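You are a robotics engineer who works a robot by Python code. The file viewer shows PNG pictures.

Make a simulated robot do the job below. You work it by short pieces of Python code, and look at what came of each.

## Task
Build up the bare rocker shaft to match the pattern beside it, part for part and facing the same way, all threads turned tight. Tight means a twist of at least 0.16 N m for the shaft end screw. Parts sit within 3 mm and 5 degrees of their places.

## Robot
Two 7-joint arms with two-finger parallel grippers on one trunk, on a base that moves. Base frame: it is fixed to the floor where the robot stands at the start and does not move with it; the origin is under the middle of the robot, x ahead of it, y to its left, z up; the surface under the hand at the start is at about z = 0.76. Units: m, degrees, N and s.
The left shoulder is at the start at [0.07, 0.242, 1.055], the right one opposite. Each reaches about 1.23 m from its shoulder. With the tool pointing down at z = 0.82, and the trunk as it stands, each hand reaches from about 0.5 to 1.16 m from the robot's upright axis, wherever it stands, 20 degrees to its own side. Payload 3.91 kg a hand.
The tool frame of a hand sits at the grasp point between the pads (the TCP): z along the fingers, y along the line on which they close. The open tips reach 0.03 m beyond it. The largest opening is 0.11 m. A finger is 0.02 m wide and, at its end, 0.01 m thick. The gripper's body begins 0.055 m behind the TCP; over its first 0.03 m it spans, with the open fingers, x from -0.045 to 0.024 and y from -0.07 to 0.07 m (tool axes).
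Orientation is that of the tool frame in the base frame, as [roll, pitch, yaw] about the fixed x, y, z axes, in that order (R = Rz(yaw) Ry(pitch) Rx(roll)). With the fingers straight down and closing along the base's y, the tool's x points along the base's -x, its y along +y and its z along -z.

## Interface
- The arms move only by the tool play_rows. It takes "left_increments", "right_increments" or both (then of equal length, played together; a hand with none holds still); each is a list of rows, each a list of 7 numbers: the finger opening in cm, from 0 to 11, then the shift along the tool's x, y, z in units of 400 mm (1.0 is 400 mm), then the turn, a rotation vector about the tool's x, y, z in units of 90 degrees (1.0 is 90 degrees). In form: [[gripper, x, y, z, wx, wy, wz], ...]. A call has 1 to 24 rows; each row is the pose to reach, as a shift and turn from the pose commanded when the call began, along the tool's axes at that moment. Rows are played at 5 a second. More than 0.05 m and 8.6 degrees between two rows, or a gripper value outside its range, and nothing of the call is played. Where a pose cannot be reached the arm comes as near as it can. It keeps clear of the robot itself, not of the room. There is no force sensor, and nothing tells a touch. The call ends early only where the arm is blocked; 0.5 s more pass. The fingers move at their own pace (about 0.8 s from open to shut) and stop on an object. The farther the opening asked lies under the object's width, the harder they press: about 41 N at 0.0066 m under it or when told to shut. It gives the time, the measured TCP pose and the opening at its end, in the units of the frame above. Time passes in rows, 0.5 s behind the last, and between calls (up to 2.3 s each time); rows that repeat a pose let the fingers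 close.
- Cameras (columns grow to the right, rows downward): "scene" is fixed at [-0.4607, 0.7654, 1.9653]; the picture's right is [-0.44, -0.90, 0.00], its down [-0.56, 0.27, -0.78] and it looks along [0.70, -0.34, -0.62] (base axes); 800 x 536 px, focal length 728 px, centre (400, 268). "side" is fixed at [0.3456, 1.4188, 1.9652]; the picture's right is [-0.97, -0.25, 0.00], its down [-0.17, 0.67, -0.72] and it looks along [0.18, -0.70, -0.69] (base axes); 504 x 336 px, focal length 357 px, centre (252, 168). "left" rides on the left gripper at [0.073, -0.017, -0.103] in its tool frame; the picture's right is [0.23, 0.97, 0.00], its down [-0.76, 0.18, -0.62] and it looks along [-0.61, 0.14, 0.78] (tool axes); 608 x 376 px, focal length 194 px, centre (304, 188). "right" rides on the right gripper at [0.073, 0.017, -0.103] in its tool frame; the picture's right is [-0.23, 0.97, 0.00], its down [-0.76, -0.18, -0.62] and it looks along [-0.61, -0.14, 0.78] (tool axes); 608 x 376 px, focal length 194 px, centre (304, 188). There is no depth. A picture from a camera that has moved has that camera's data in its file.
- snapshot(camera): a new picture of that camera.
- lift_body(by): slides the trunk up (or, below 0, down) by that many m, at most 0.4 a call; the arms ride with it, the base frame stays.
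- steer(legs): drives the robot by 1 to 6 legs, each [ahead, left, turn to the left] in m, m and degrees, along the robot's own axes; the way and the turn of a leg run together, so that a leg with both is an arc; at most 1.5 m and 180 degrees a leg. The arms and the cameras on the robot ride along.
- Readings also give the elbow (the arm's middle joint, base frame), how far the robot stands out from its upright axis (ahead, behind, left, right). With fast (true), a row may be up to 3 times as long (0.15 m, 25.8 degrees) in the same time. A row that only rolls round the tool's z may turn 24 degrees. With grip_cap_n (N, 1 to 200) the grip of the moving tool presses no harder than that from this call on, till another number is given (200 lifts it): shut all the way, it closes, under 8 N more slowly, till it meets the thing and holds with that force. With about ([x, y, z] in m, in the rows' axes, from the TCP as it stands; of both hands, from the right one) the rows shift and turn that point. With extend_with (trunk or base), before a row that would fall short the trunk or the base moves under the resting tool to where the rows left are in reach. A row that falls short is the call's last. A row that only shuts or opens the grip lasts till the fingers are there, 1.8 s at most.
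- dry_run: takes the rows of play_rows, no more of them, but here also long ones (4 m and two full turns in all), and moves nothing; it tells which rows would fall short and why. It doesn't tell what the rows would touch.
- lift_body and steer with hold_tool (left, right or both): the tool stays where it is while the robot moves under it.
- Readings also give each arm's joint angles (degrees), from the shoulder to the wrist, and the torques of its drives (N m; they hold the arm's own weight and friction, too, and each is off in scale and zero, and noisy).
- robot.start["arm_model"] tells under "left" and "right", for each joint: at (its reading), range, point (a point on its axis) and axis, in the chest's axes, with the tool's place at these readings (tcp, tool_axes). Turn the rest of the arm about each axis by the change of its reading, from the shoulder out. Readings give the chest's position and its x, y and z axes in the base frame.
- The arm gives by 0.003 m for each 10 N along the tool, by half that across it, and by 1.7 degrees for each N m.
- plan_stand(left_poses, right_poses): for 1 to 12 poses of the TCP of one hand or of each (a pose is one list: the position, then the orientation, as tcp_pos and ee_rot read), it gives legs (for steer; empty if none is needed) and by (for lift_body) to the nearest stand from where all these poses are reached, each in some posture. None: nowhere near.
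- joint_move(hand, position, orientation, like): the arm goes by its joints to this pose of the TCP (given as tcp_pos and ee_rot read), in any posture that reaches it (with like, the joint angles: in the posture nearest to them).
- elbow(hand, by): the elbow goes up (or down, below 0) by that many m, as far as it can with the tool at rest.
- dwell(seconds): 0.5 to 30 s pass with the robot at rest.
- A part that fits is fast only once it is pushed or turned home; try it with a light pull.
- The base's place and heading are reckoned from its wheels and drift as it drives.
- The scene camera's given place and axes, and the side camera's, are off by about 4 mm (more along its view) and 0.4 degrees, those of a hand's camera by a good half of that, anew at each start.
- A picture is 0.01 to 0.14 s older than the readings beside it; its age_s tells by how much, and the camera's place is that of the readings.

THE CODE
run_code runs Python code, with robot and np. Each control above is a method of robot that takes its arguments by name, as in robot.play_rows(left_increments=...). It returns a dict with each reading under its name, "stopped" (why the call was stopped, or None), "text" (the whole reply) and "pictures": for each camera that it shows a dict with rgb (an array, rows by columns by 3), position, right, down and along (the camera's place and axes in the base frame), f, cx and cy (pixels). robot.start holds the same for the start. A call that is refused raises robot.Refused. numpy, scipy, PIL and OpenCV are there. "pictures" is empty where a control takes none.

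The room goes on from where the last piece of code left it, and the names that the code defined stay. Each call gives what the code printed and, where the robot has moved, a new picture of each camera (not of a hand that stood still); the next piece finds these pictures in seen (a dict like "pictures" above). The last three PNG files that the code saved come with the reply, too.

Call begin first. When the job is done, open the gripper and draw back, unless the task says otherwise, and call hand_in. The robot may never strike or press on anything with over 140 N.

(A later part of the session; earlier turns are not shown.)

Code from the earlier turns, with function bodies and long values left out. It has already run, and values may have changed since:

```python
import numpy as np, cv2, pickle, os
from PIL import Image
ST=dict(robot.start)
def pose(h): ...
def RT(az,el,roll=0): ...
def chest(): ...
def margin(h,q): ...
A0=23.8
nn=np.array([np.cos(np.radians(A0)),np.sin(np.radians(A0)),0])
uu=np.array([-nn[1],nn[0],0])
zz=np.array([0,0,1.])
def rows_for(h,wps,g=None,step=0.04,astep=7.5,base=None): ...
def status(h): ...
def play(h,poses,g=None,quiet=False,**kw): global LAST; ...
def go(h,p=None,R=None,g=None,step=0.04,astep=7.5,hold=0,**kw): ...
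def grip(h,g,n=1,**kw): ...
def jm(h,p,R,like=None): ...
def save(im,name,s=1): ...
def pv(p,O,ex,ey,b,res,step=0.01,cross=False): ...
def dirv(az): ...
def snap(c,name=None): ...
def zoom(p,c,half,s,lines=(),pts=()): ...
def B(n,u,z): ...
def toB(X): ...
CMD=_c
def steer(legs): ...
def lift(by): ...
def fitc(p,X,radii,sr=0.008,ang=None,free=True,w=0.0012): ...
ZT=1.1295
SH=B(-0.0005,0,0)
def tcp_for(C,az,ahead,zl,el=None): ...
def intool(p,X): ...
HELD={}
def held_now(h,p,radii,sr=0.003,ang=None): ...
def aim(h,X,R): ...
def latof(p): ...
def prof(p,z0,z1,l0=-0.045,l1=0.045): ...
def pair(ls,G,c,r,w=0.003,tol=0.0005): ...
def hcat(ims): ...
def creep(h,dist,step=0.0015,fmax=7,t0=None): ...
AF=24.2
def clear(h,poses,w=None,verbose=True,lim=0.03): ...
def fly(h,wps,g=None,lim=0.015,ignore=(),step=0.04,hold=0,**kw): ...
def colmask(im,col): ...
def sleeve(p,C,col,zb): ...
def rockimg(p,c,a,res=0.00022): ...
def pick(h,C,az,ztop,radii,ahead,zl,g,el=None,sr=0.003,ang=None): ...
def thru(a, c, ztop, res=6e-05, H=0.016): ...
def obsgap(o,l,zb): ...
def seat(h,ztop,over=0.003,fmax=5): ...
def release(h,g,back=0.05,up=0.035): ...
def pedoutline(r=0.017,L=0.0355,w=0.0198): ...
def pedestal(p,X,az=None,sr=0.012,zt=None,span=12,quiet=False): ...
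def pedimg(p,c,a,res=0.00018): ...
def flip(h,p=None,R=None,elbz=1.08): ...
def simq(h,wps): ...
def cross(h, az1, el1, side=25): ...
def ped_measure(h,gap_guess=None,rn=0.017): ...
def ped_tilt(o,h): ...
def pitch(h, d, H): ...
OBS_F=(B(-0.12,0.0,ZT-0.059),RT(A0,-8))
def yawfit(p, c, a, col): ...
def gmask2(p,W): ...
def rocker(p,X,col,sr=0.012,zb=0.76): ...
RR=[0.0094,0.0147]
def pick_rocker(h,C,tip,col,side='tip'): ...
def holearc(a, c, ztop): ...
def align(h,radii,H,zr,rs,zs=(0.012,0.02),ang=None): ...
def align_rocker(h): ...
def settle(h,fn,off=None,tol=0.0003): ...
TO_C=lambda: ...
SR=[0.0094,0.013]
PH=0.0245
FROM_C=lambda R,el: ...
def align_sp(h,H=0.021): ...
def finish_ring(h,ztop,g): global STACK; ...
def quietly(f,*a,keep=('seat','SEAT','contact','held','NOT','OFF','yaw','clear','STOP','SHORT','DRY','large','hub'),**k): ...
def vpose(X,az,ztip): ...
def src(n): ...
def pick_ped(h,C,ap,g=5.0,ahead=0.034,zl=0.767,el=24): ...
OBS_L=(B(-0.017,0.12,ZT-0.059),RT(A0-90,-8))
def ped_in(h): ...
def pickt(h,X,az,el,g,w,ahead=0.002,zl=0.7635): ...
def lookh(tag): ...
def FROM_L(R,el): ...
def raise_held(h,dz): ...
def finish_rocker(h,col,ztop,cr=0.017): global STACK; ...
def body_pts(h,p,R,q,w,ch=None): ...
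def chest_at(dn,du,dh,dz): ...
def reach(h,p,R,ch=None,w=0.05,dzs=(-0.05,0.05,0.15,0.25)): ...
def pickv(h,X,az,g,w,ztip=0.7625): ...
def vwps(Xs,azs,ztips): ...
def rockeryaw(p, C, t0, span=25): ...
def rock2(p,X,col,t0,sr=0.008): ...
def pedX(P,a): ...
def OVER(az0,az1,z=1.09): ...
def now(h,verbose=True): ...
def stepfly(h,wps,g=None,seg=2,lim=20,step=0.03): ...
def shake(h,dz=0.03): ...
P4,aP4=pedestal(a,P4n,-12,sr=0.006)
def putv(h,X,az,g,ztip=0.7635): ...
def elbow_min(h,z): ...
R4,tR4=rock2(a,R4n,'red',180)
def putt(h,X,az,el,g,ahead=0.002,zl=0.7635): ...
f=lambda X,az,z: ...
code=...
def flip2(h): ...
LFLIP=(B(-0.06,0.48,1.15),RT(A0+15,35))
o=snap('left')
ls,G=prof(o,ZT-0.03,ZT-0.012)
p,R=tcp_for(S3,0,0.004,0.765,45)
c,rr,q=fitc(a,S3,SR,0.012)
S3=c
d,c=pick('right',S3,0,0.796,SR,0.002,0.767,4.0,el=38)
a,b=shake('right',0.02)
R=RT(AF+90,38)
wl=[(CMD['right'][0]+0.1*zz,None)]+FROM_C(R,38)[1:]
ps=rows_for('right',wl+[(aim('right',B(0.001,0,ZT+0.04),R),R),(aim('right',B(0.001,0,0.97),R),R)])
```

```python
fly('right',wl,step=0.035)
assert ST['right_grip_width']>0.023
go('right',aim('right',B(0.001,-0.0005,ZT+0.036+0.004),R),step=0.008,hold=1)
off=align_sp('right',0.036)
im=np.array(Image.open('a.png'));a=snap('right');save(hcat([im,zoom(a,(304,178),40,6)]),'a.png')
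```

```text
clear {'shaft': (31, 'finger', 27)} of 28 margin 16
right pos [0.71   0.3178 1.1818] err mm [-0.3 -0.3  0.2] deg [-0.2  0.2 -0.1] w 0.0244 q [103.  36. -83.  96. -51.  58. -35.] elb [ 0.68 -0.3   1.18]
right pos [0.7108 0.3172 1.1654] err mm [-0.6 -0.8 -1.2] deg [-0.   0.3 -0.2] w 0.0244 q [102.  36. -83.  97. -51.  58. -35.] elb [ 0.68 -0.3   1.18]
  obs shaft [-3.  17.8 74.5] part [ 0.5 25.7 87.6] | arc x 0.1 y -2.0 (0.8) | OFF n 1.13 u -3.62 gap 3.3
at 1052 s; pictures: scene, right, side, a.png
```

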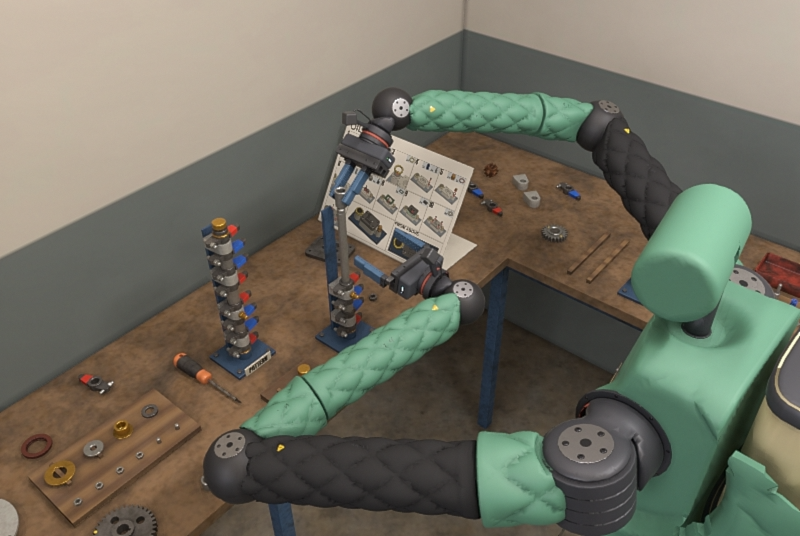

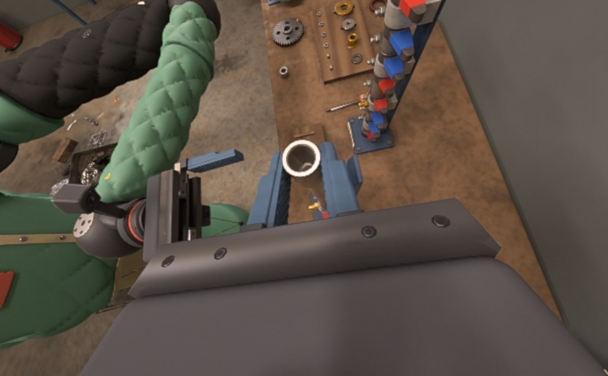

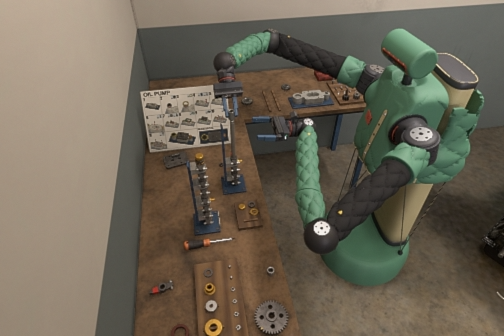

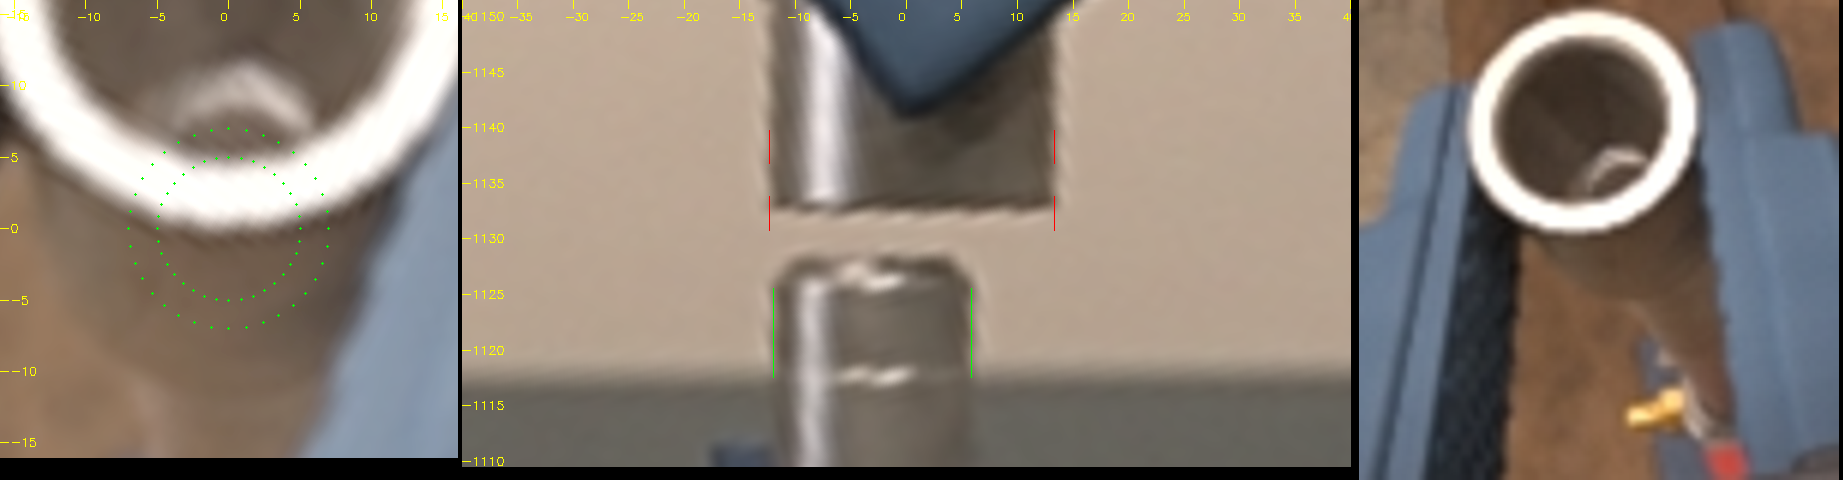

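```python
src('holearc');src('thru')
SH=SH+0.003*uu-0.0005*nn
go('right',CMD['right'][0]+0.0035*uu-0.0005*nn-0.0015*zz,step=0.002,hold=1,quiet=True)
off=align_sp('right',0.036)
a=snap('right');c,rr,q=held_now('right',a,SR,0.002,None);v,lat=latof(a)
im=pv(a,np.array([c[0],c[1],ZT]),lat,v,(-0.016,0.016,-0.026,0.014),0.00007,step=0.005,cross=True)
save(hcat([np.array(Image.open('a.png')),im]),'a.png')
```

```text
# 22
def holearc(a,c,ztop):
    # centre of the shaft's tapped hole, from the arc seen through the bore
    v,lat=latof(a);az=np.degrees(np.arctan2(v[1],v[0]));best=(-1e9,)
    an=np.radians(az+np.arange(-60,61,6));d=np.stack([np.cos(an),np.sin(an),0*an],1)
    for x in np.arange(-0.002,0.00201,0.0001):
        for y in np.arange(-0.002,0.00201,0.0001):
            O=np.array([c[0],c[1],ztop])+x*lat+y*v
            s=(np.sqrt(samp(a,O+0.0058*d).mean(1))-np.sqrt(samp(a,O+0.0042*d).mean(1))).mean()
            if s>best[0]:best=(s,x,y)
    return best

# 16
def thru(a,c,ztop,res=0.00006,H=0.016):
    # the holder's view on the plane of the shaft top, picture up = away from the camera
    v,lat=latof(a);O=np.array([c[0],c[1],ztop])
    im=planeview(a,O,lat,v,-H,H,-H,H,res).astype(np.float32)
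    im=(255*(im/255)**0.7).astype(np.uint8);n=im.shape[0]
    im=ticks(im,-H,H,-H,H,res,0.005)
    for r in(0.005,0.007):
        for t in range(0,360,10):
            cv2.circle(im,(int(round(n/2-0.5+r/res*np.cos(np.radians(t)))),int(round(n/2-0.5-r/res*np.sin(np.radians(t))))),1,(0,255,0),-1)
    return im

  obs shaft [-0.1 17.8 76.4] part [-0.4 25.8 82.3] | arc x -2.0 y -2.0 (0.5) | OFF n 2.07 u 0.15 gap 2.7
at 1052 s; pictures: scene, right, side, a.png
```

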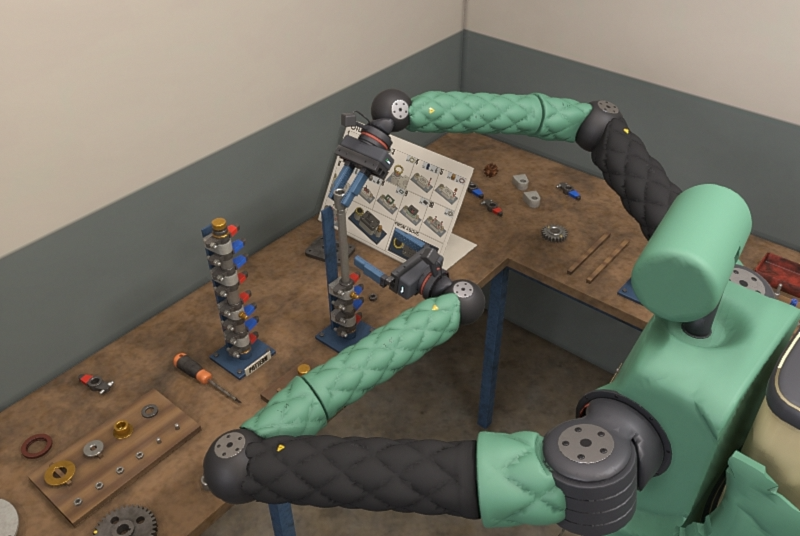

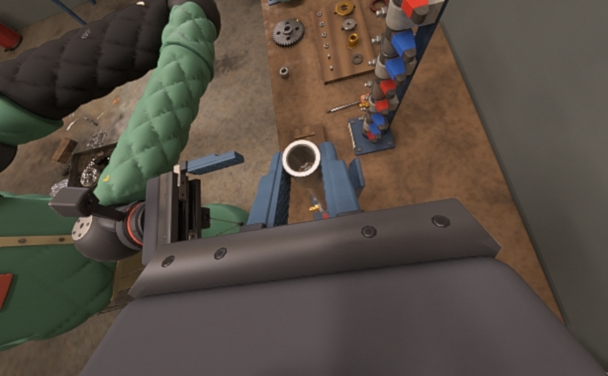

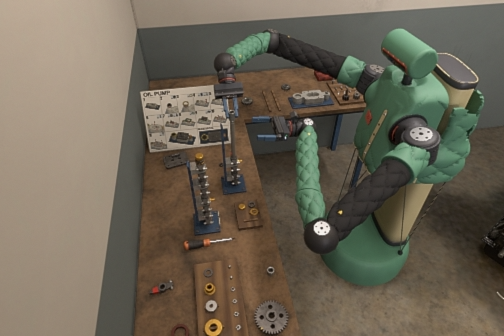

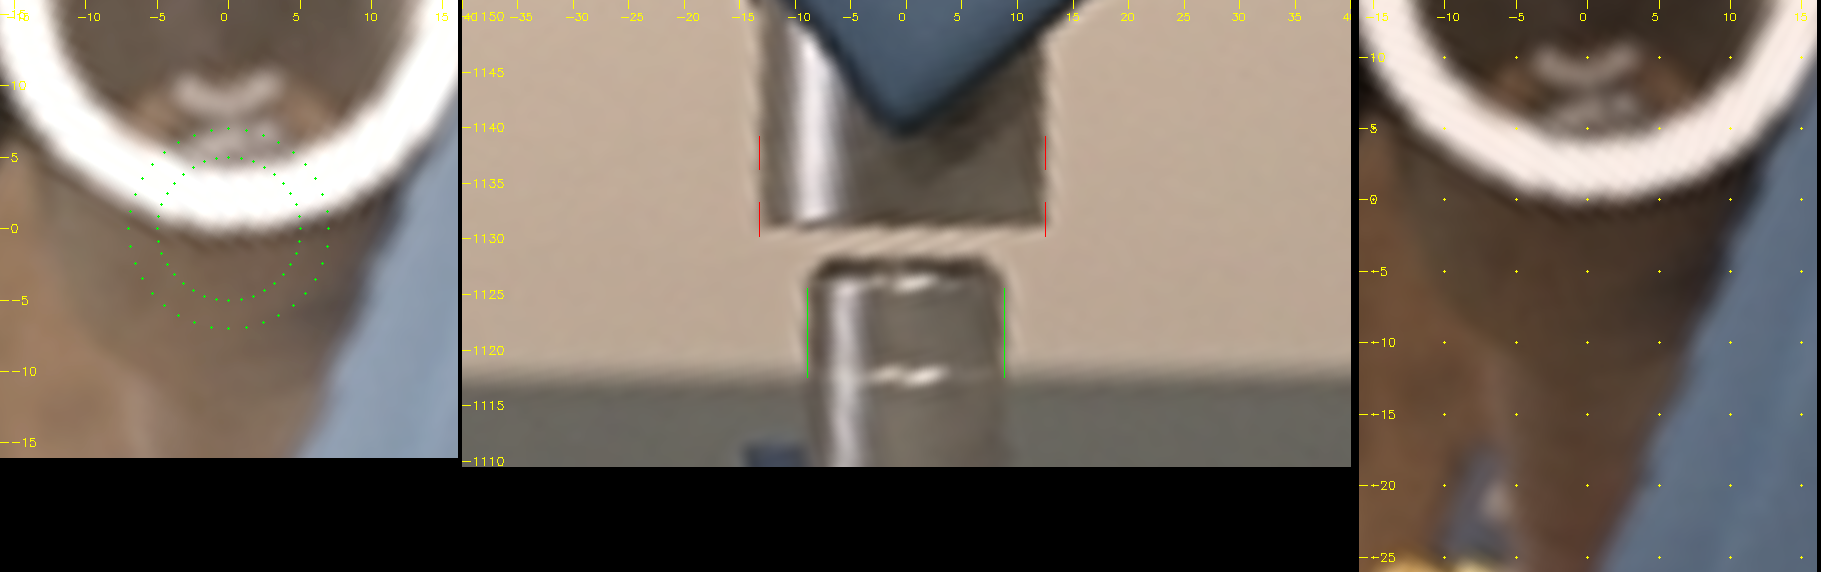

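```python
go('right',CMD['right'][0]-0.0002*uu,quiet=True)
print(quietly(finish_ring,'right',0.970,3.4));status('right')
```

```text
clear {'shaft': (0, 'finger', 0), 'stack': (10, 'finger', 4), 'other': (18, 'body', 2)} of 5 margin 44
 z 0.9650 F n,u,z [-0.3  1.   4.6] err [-1.2 -0.4  2.8]
contact
  seat ref z 0.9678749999999999
True
right pos [0.7253 0.2812 1.0004] err mm [-0.7 -3.1 -0.6] deg [0.2 0.3 0.1] w 0.0545 q [ 91.  41. -87. 102. -56.  51. -43.] elb [ 0.68 -0.35  1.09]
at 1069 s; pictures: scene, right, side, a.png
```

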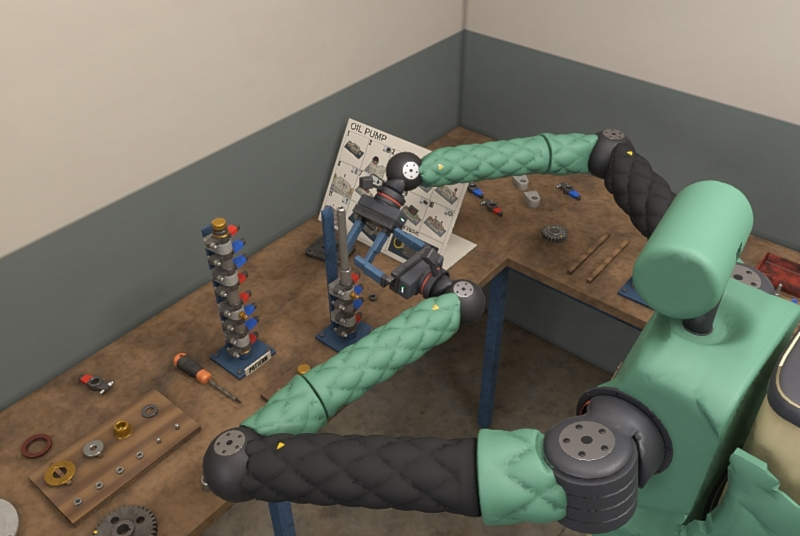

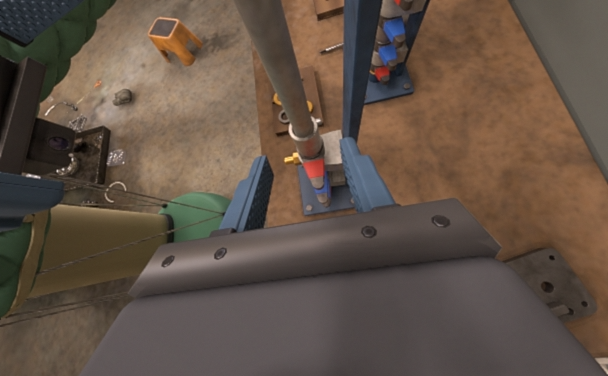

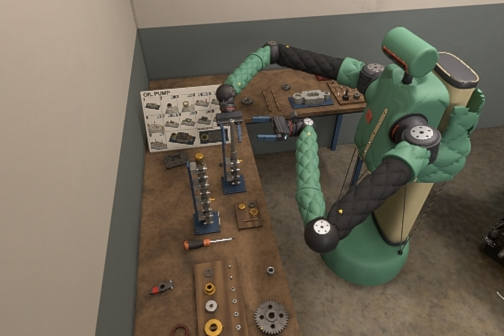

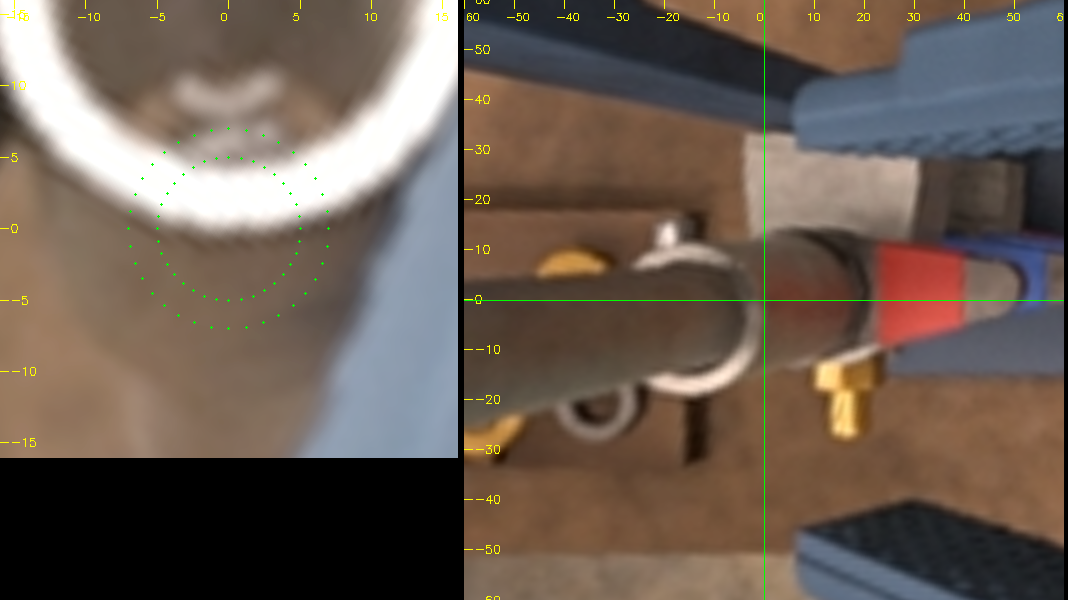

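```python
code='''
def pick_rocker(h,C,tip,col,side='tip',ahead=0.002,zl=0.762):
    az=tip-180 if side=='tip' else tip
    p,R=tcp_for(C,az,ahead,zl,34)
    fly(h,[(p+0.035*zz-0.008*dirv(az),R)],g=4.2,lim=0.005,quiet=True)
    go(h,p+0.012*zz,R,step=0.01,hold=1,quiet=True);a=snap(h)
    c,rr,q=fitc(a,[C[0],C[1],0.778],RR,0.003);print('  seen',np.round((c-C)*1000,1),np.round(rr*2000,1),round(q,2))
    if np.linalg.norm(c[:2]-C[:2])>0.0035: raise RuntimeError('part not where expected')
    C=(C+c)/2;p,R=tcp_for(C,az,ahead,zl,34)
    go(h,p,R,step=0.004,hold=1,quiet=True);a=snap(h)
    grip(h,0,5,quiet=True,grip_cap_n=200);b=snap(h);w=ST[h+'_grip_width']
    if not 0.028<w<0.0305: raise RuntimeError('grip')
    zt=(a['t'][2]+b['t'][2])/2;c,rr,q=fitc(b,[C[0],C[1],0.778+b['t'][2]-zt],RR,0.003);HELD[h]=intool(b,c)
    go(h,p+0.005*zz,step=0.0025,hold=2,quiet=True)
    if abs(ST[h+'_grip_width']-w)>0.0006: raise RuntimeError('lost low')
    go(h,p+0.025*zz,step=0.007,quiet=True);_,d=shake(h,0.02)
    c,rr,q=held_now(h,d,RR,0.002,None);print('  in hand',HELD[h],intool(d,c),np.round(rr*2000,1),round(q,2),'w',w,ST[h+'_grip_width']);HELD[h]=intool(d,c)
    t=yawfit(d,c,tip,col);z=d['R'][:,2];ta=np.degrees(np.arctan2(z[1],z[0]))
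    dy=(t-(ta+180 if side=='tip' else ta)+180)%360-180;print('  yaw in hand %.1f'%dy)
    save(hcat([zoom(b,(304,172),45,6),rockimg(d,c,t)]),'g.png')
    return dy
def right_rocker(C,tip,col):
    az=tip-180;p,R=tcp_for(C,az,0.002,0.762,45)
    fly('right',TO_C()+[(np.array([C[0]-0.06,C[1]-0.02,0.98]),RT(az,45)),(p+0.04*zz-0.025*dirv(az),R)],g=4.6,hold=1,quiet=True)
    C,t=rock2(snap('right'),C,col,tip);t=(t-tip+180)%360-180+tip
    if abs(t-tip)>5: raise RuntimeError('yaw')
    dy=pick_rocker('right',C,(t+tip)/2,col)
    if abs(dy)>6: raise RuntimeError('yaw in hand')
    R=RT(AF+90-dy,34)
    fly('right',[(CMD['right'][0]+0.1*zz,None)]+FROM_C(R,34)[0 if C[1]<-0.35 else 1:],step=0.035,quiet=True)
    if ST['right_grip_width']<0.028: raise RuntimeError('lost')
    go('right',aim('right',B(0.001,-0.0005,ZT+0.018+0.003),R),step=0.008,hold=1,quiet=True)
    return settle('right',align_rocker)
'''
open('lib36.py','w').write(code);exec(code)
print(right_rocker(R4,180,'red'));status('right')
```

```text
clear {'shaft': (41, 'finger', 0), 'stack': (26, 'finger', 0), 'bench': (46, 'finger', 26), 'other': (47, 'body', 0)} of 27 margin 25
  rocker [ 1.0097 -0.2501  0.778 ] dia [18.8 29.8] 0.68 tip az -179.4 (centroid -181.9)
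  clear {'bench': (40, 'finger', 1)} of 2 margin 10
  seen [-1. -0.  0.] [18.5 29.6] 0.71
  shake widths 0.0295 0.0295
  in hand [0.003  0.0001 0.0195] [ 0.0031 -0.      0.0196] [18.4 29.2] 0.65 w 0.0295 0.0295
  yaw in hand -0.5
  clear {'shaft': (43, 'finger', 29)} of 30 margin 14
  obs shaft [-0.4 17.6 83.6] part [  0.7  29.6 121.3] | arc x 0.9 y 0.5 (3.2) | OFF n -0.65 u -1.02 gap 2.8
  obs shaft [-0.4 17.5 87.4] part [ -0.7  29.4 139.5] | arc x 0.1 y -0.8 (3.7) | OFF n -0.21 u 0.36 gap 2.5
  obs shaft [-0.4 17.5 89.5] part [ -0.7  29.4 140.1] | arc x 0.2 y -0.6 (3.6) | OFF n -0.31 u 0.34 gap 2.6
  obs shaft [-0.2 17.5 87.7] part [  0.5  29.4 137.5] | arc x -0.1 y 0.7 (3.2) | OFF n 0.33 u -0.74 gap 2.6
False
right pos [0.7101 0.3185 1.158 ] err mm [-1.2 -1.3 -0.9] deg [ 0.3  0.2 -0.1] w 0.0295 q [100.  37. -83.  98. -48.  54. -39.] elb [ 0.68 -0.31  1.16]
at 1098 s; pictures: scene, right, side, g.png, a.png
```

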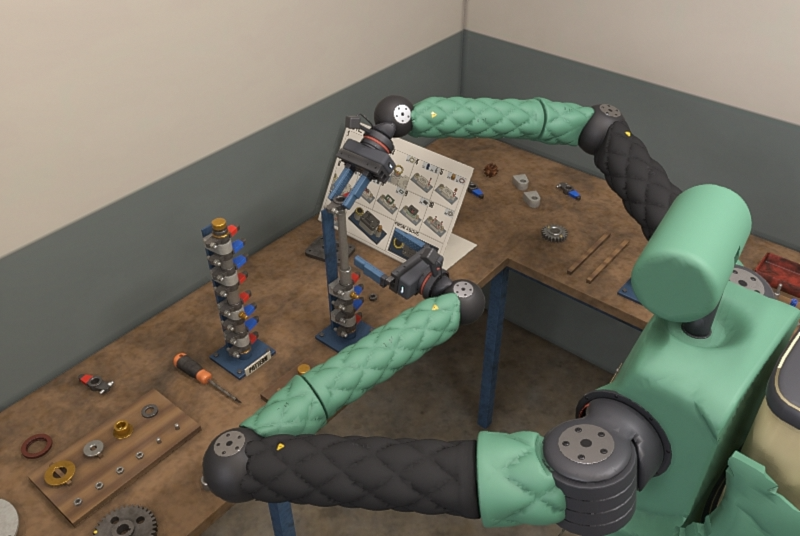

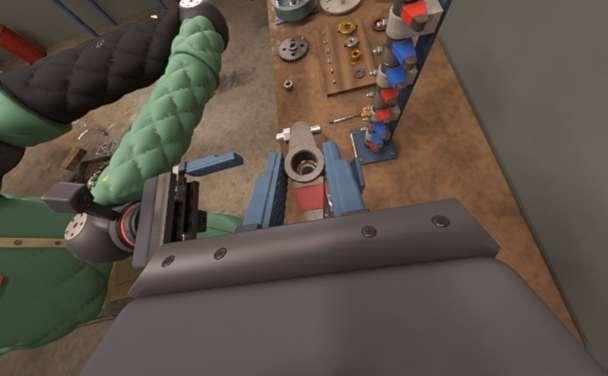

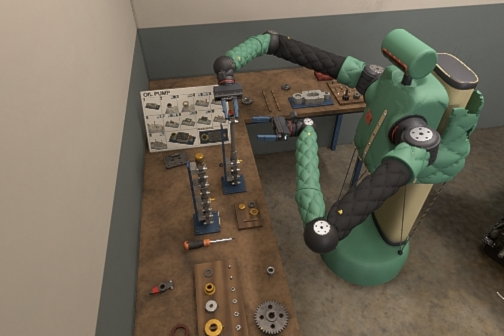

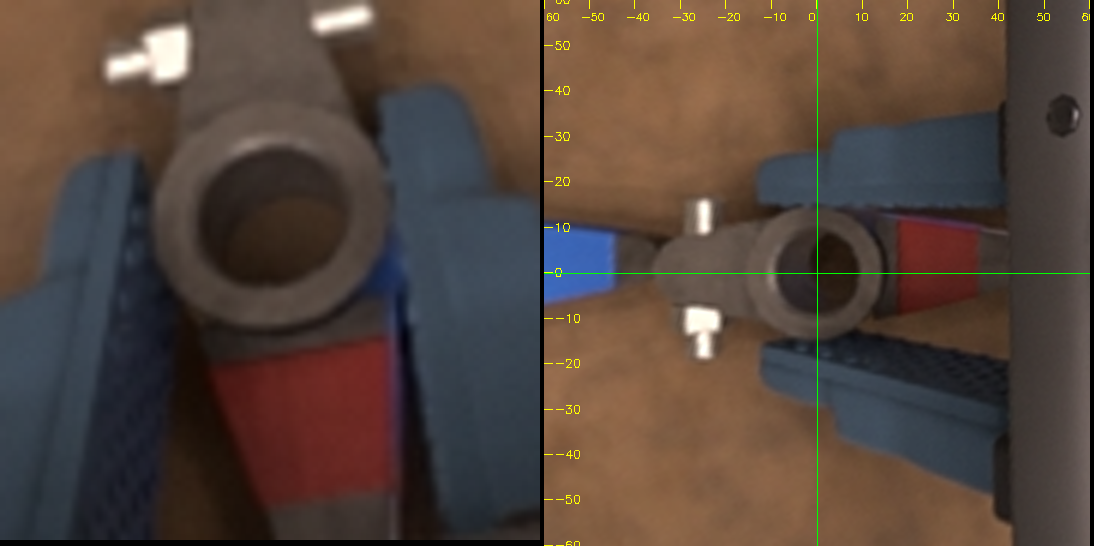

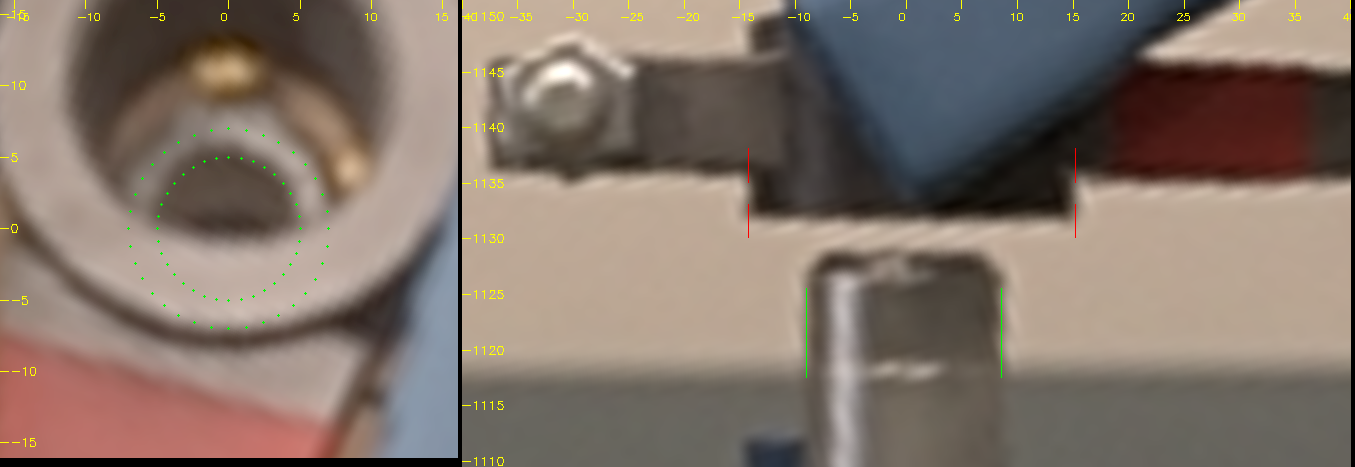

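```python
code='''
def nudge(h,d):
    p,R=CMD[h];play(h,[(p+d+0.003*zz,R),(p+d+0.003*zz,R),(p+d+0.0015*zz,R),(p+d,R),(p+d,R)],quiet=True)
def settle(h,fn,off=None,tol=0.00032):
    for i in range(5):
        if off is not None:
            if np.linalg.norm(off)<tol: return True
            if np.linalg.norm(off)>0.0035: raise RuntimeError('large offset')
            nudge(h,-(0.9 if i<2 else 0.6)*off)
        off=fn(h)
    return np.linalg.norm(off)<0.00045
'''
open('lib37.py','w').write(code);exec(code)
ok=settle('right',align_rocker,0.6*(0.00033*nn-0.00074*uu));print(ok)
if ok: print(quietly(finish_rocker,'right','red',0.988))
status('right')
```

```text
obs shaft [-0.2 17.5 89.4] part [ -0.3  29.5 142.7] | arc x -0.8 y -0.2 (3.9) | OFF n 0.84 u -0.02 gap 1.6
  obs shaft [-0.2 17.6 94.6] part [ -0.3  29.5 129.1] | arc x 0.6 y -0.3 (3.8) | OFF n -0.66 u 0.11 gap 3.0
  obs shaft [-0.4 17.5 82.8] part [ -0.7  29.4 128.3] | arc x 0.1 y -0.3 (3.9) | OFF n -0.19 u 0.28 gap 2.6
  obs shaft [-0.4 17.6 81.5] part [  0.5  29.5 101.7] | arc x 0.2 y 1.0 (2.5) | OFF n 0.04 u -0.85 gap 3.6
  obs shaft [-0.3 17.7 83.4] part [ -0.7  29.5 141.3] | arc x -0.3 y -0.4 (3.6) | OFF n 0.22 u 0.31 gap 2.3
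True
  clear {'shaft': (2, 'finger', 0), 'stack': (5, 'finger', 3), 'other': (18, 'body', 2)} of 4 margin 44
 z 0.9961 F n,u,z [4.3 2.3 3.8] err [ 0.  -0.9  0.6]
contact
  seat ref z 0.98775
  hub [0.0001 0.0012 0.988 ] [0.0149] yaw err 1.6
True
right pos [0.7273 0.2825 1.0393] err mm [-0.  -1.4 -0.8] deg [-0.1  0.1  0. ] w 0.0553 q [ 93.  41. -86. 101. -53.  52. -44.] elb [ 0.67 -0.35  1.11]
at 1121 s; pictures: scene, right, side, a.png
```

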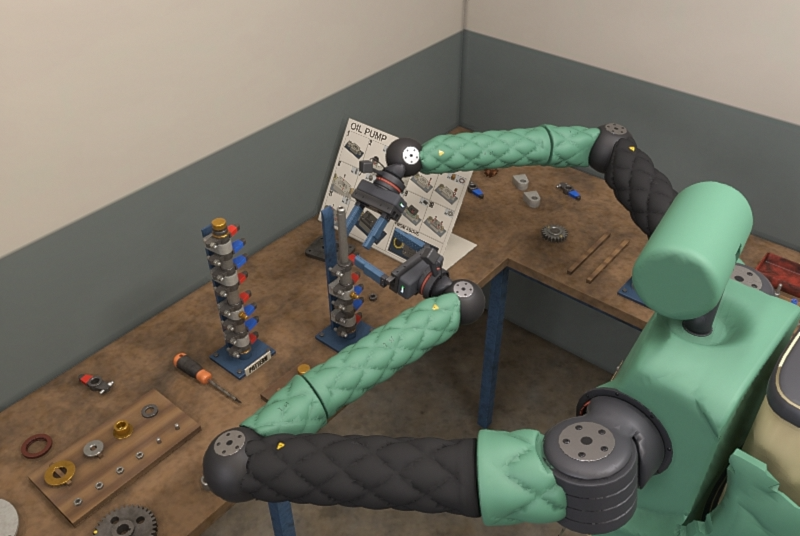

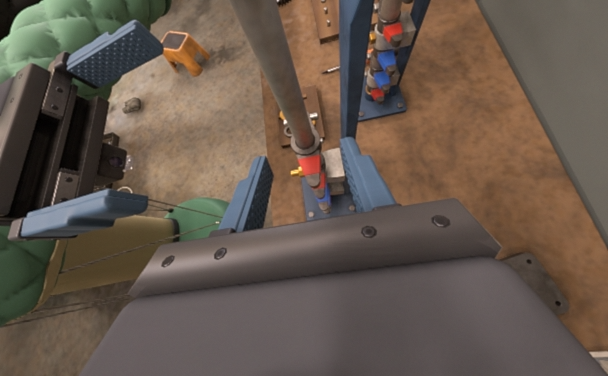

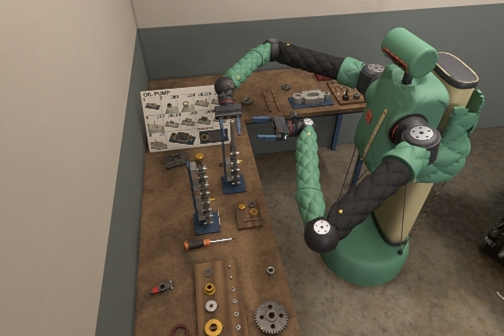

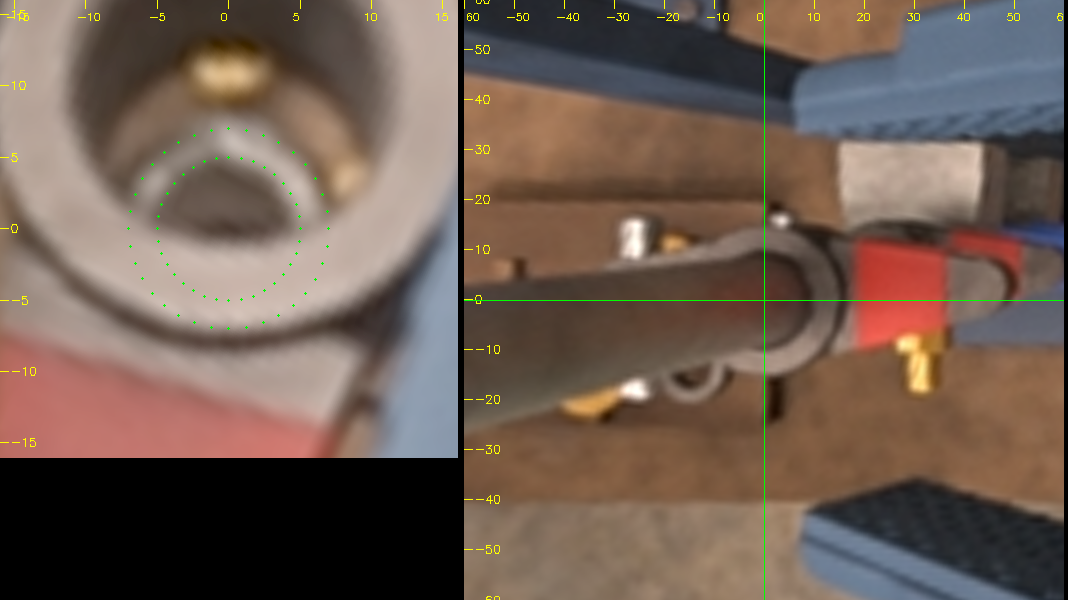

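```python
code='''
RFLIP=(B(-0.03,-0.70,1.06),RT(10,40))
def right_ped_pick(P,ap):
    global OBS_L
    fly('right',TO_C()+[RFLIP],g=5.0,quiet=True)
    if ST['right_joint angles'][5]>0: flip2('right')
    p,R=tcp_for(P,ap,0.036,0.767,24)
    fly('right',[(p+0.06*zz-0.04*dirv(ap),RT(ap,30))],g=5.0,hold=1,quiet=True)
    P,ap=pedestal(snap('right'),P,ap,sr=0.005)
    dy=pick_ped('right',P,ap,ahead=0.036)
    a,b=shake('right',0.02);X=b['t']+b['R']@HELD['right'];c,ad=pedestal(b,X,ap,sr=0.002,zt=X[2]);print('  after shake',intool(b,c),HELD['right'])
    if np.linalg.norm(intool(b,c)-HELD['right'])>0.0005: raise RuntimeError('creeps')
    return dy
def left_to_side():
    global OBS_L
    OBS_L=(B(-0.017,0.13,ZT-0.059),RT(A0-90,-8))
    fly('left',[(B(-0.13,0.08,ZT-0.059),RT(A0-25,-8)),(B(-0.08,0.14,ZT-0.059),RT(A0-65,-8)),OBS_L],hold=1,g=11)
def right_ped_carry(dy):
    R=RT(AF-dy,24)
    wps=[(CMD['right'][0]+0.1*zz,None),(np.array([0.8659,-0.3823,1.02]),RT(-12,24)),(np.array([0.80,-0.2187,1.14]),RT(0,24)),(np.array([0.72,-0.0632,1.19]),RT(10,24)),(B(-0.03,-0.14,1.2),R),(aim('right',B(0.0005,0,ZT+PH+0.03),R),R)]
    fly('right',wps,step=0.035,quiet=True)
    if ST['right_grip_width']<0.039: raise RuntimeError('lost')
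    go('right',aim('right',B(0.0,0,ZT+PH+0.003),R),R,step=0.008,hold=1,quiet=True)
'''
open('lib38.py','w').write(code);exec(code)
dy=right_ped_pick(P4,aP4);status('right')
left_to_side()
```

```text
clear {'shaft': (41, 'finger', 0), 'stack': (34, 'finger', 0), 'other': (43, 'finger', 1)} of 22 margin 25
  like [  96.   85.  -86.  108.   63.  -59. -139.] margin 33
right pos [ 0.9573 -0.3168  1.0585] err mm [ 0.5  0.3 -1.5] deg [-0.2 -0.  -0.2] w 0.0504 q [ 101.   84.  -90.  108.   63.  -60. -139.] elb [ 0.43 -0.66  1.1 ]
  clear {} of 6 margin 33
  pedestal [ 0.9752 -0.3728  0.7845] dia [17.5] 0.67 foot az -12.2 score 32
  pedestal [ 0.9761 -0.3735  0.7845] dia [18.1] 0.88 foot az -12.0 score 40
  widths 0.04 0.0396 0.0394
  pedestal [ 0.9756 -0.3734  0.7845] dia [18.] 1.0 foot az -11.9 score 31
  pedestal [ 0.9758 -0.373   0.8145] dia [18.1] 1.0 foot az -11.9 score 27
  in hand [-0.0086  0.0002 -0.01  ] [-0.0086  0.0001 -0.0101] w 0.0394
  yaw in hand 0.23
  shake widths 0.0394 0.0394
  pedestal [ 0.9751 -0.3729  0.8157] dia [18.1] 1.0 foot az -12.2 score 26
  after shake [-0.0087  0.0001 -0.0101] [-0.0086  0.0001 -0.0101]
right pos [ 0.9873 -0.3754  0.8203] err mm [-0.7  0.4  2. ] deg [-0.   0.  -0.3] w 0.0394 q [ 79.  82. -98. 104.  10. -54. -85.] elb [ 0.45 -0.65  1.06]
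  clear {'pattern': (41, 'body', 13)} of 14 margin 1
left pos [0.6332 0.4471 1.0702] err mm [-0.6 -0.5 -0.3] deg [ 0.3  0.3 -0. ] w 0.1103 q [ 53.  53. -44. 106. -25.  46. -71.] elb [0.09 0.75 0.9 ]
at 1149 s; pictures: scene, right, left, side, a.png
```

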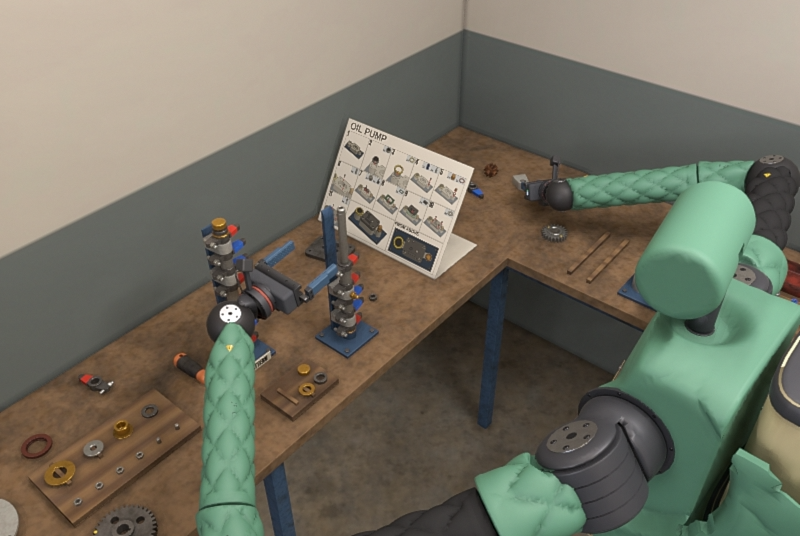

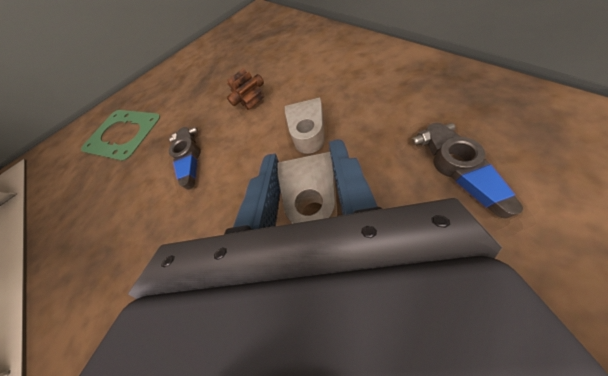

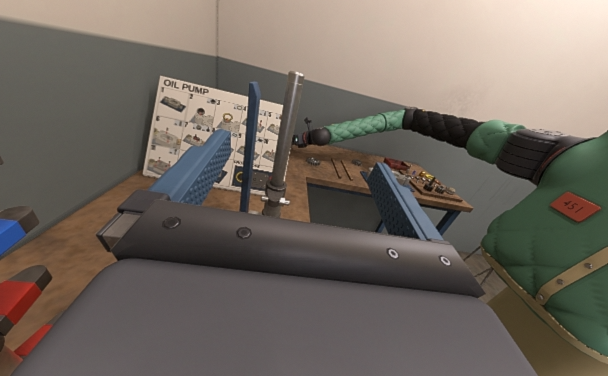

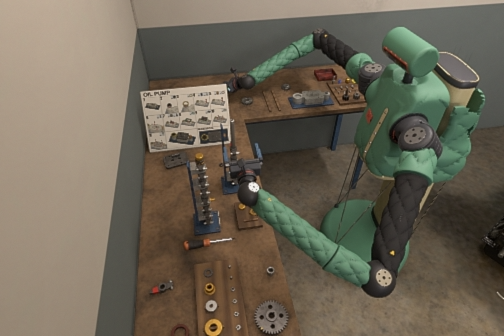

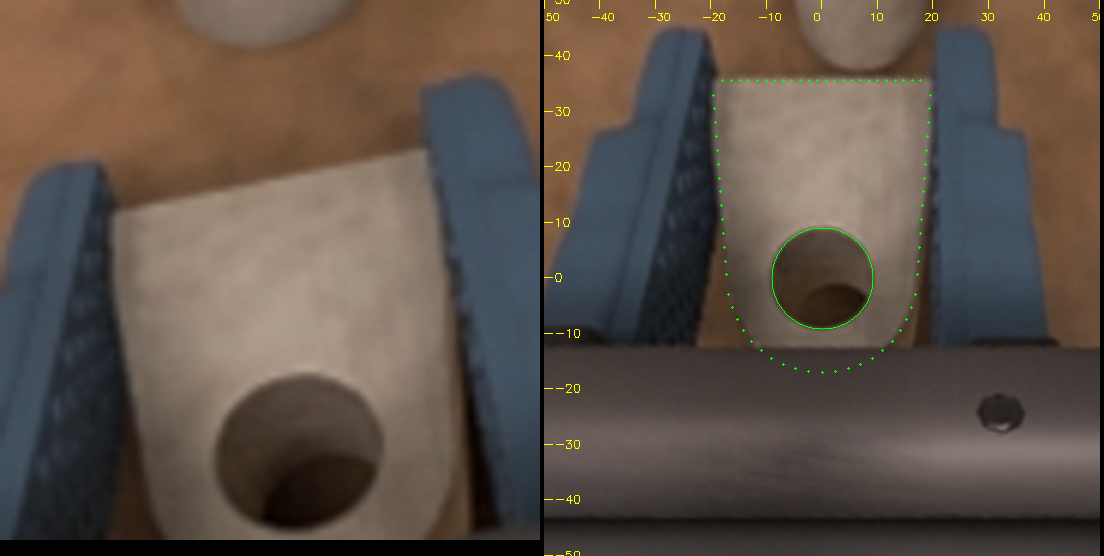

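```python
code='''
def align_ped(h):
    dn,a,o,c=ped_measure(h);s,x,y=holearc(a,c,ZT);la=latof(a)[1]
    off=np.r_[np.linalg.solve(np.array([la[:2],nn[:2]]),[-x,dn]),0];print('  arc x %.1f y %.1f (%.1f) OFF n %.2f u %.2f'%(x*1000,y*1000,s,off@nn*1000,off@uu*1000))
    return off
'''
open('lib39.py','w').write(code);exec(code)
elbow_min('left',1.02)
right_ped_carry(dy)
ok=settle('right',align_ped);print(ok);status('right')
```

```text
clear {'shaft': (44, 'finger', 32)} of 34 margin 7
  foot -37.90 (56) OFF n by foot -0.81
  yaw err 0.0 in hand [-0.0087  0.0002 -0.0102] obs shaft [-0.08 17.42 11.05] nose 17.89 (63) OFF n -0.81 gap 2.3
  arc x 0.8 y 0.6 (2.6) OFF n -0.81 u 0.58
  foot -39.08 (63) OFF n by foot 0.13
  yaw err 0.0 in hand [-0.0087  0.0002 -0.0102] obs shaft [-0.33 17.46 13.23] nose 16.90 (69) OFF n 0.13 gap 3.2
  arc x 0.6 y 0.0 (2.2) OFF n 0.13 u 0.68
  foot -38.55 (50) OFF n by foot -0.51
  yaw err 0.0 in hand [-0.0087  0.0002 -0.0102] obs shaft [-0.37 17.5  12.43] nose 17.21 (72) OFF n -0.51 gap 3.6
  arc x 0.3 y 0.4 (2.4) OFF n -0.51 u 0.15
  foot -39.65 (53) OFF n by foot 0.75
  yaw err 0.0 in hand [-0.0087  0.0002 -0.0102] obs shaft [-0.34 17.49 13.44] nose 16.16 (70) OFF n 0.75 gap 2.7
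  arc x -0.7 y -0.5 (1.9) OFF n 0.75 u -0.48
  foot -39.17 (56) OFF n by foot -0.06
  yaw err 0.0 in hand [-0.0087  0.0002 -0.0102] obs shaft [-0.53 17.53 12.16] nose 16.72 (65) OFF n -0.06 gap 2.3
  arc x 0.1 y -0.1 (2.4) OFF n -0.06 u 0.09
True
right pos [0.7139 0.3408 1.1596] err mm [-0.3  0.5 -1.2] deg [-0.2  0.  -0.2] w 0.0394 q [101.  27. -83. 114.  37. -90. -97.] elb [ 0.68 -0.21  1.18]
at 1166 s; pictures: scene, right, side, a.png
```

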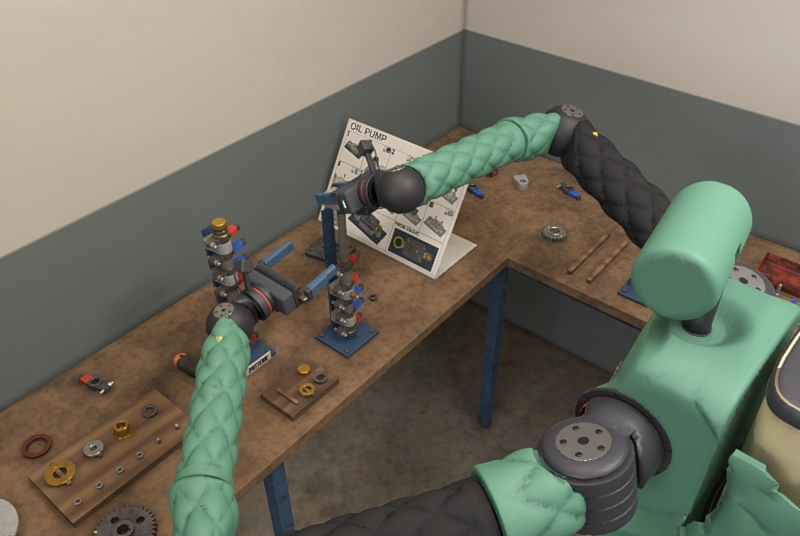

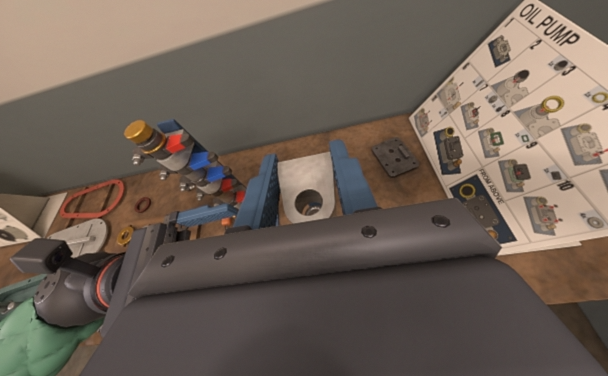

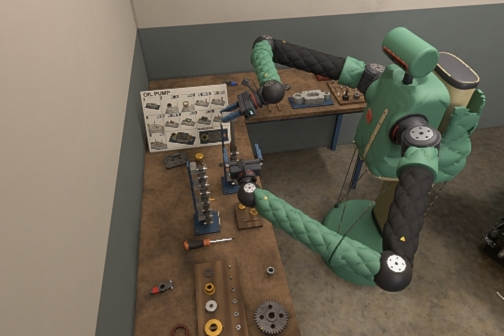

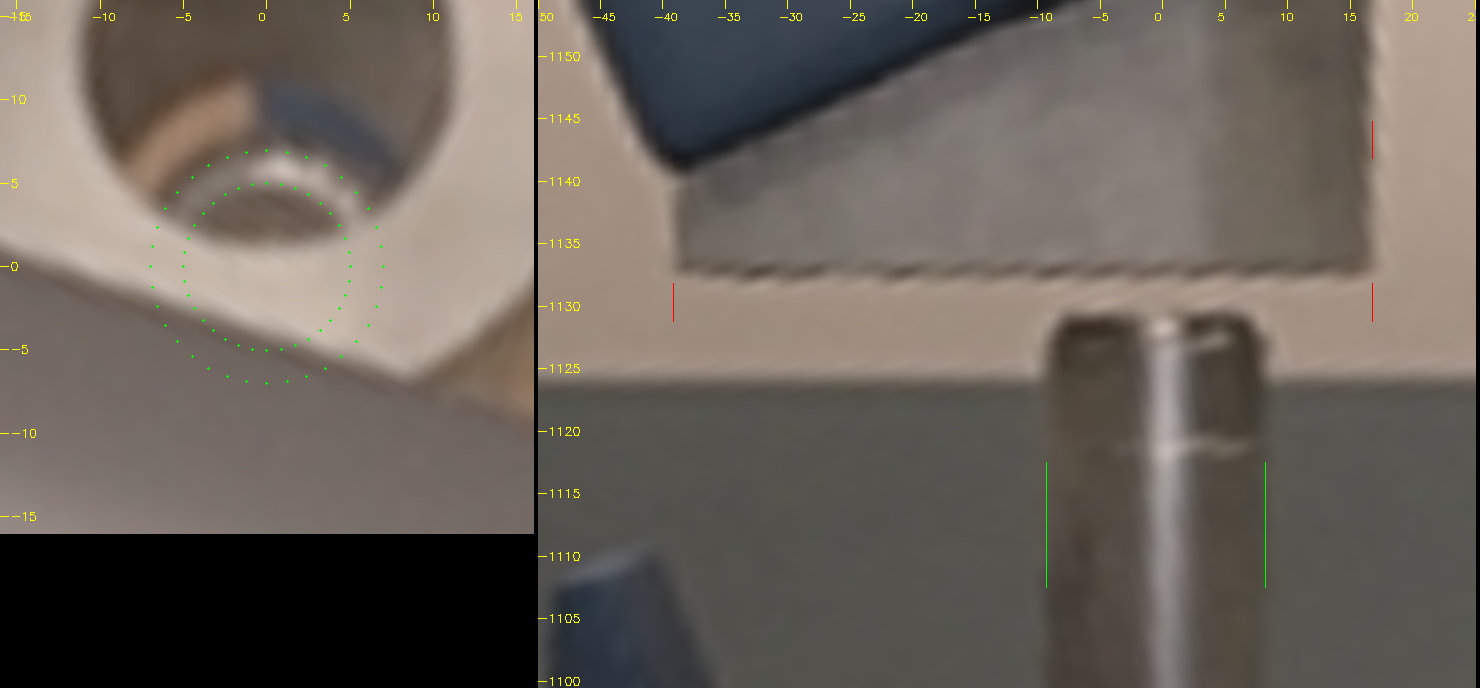

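```python
ok=quietly(creep,'right',0.024,step=0.0012,fmax=4.5);print(ok,CMD['right'][0][2])
ped_in('right')
```

```text
True 1.136807554454655
  nose OFF n 0.30 (92) arc [ 5.16 -0.4  -0.3 ] zb 1.1086
at 1176 s; pictures: scene, right, side, a.png
```

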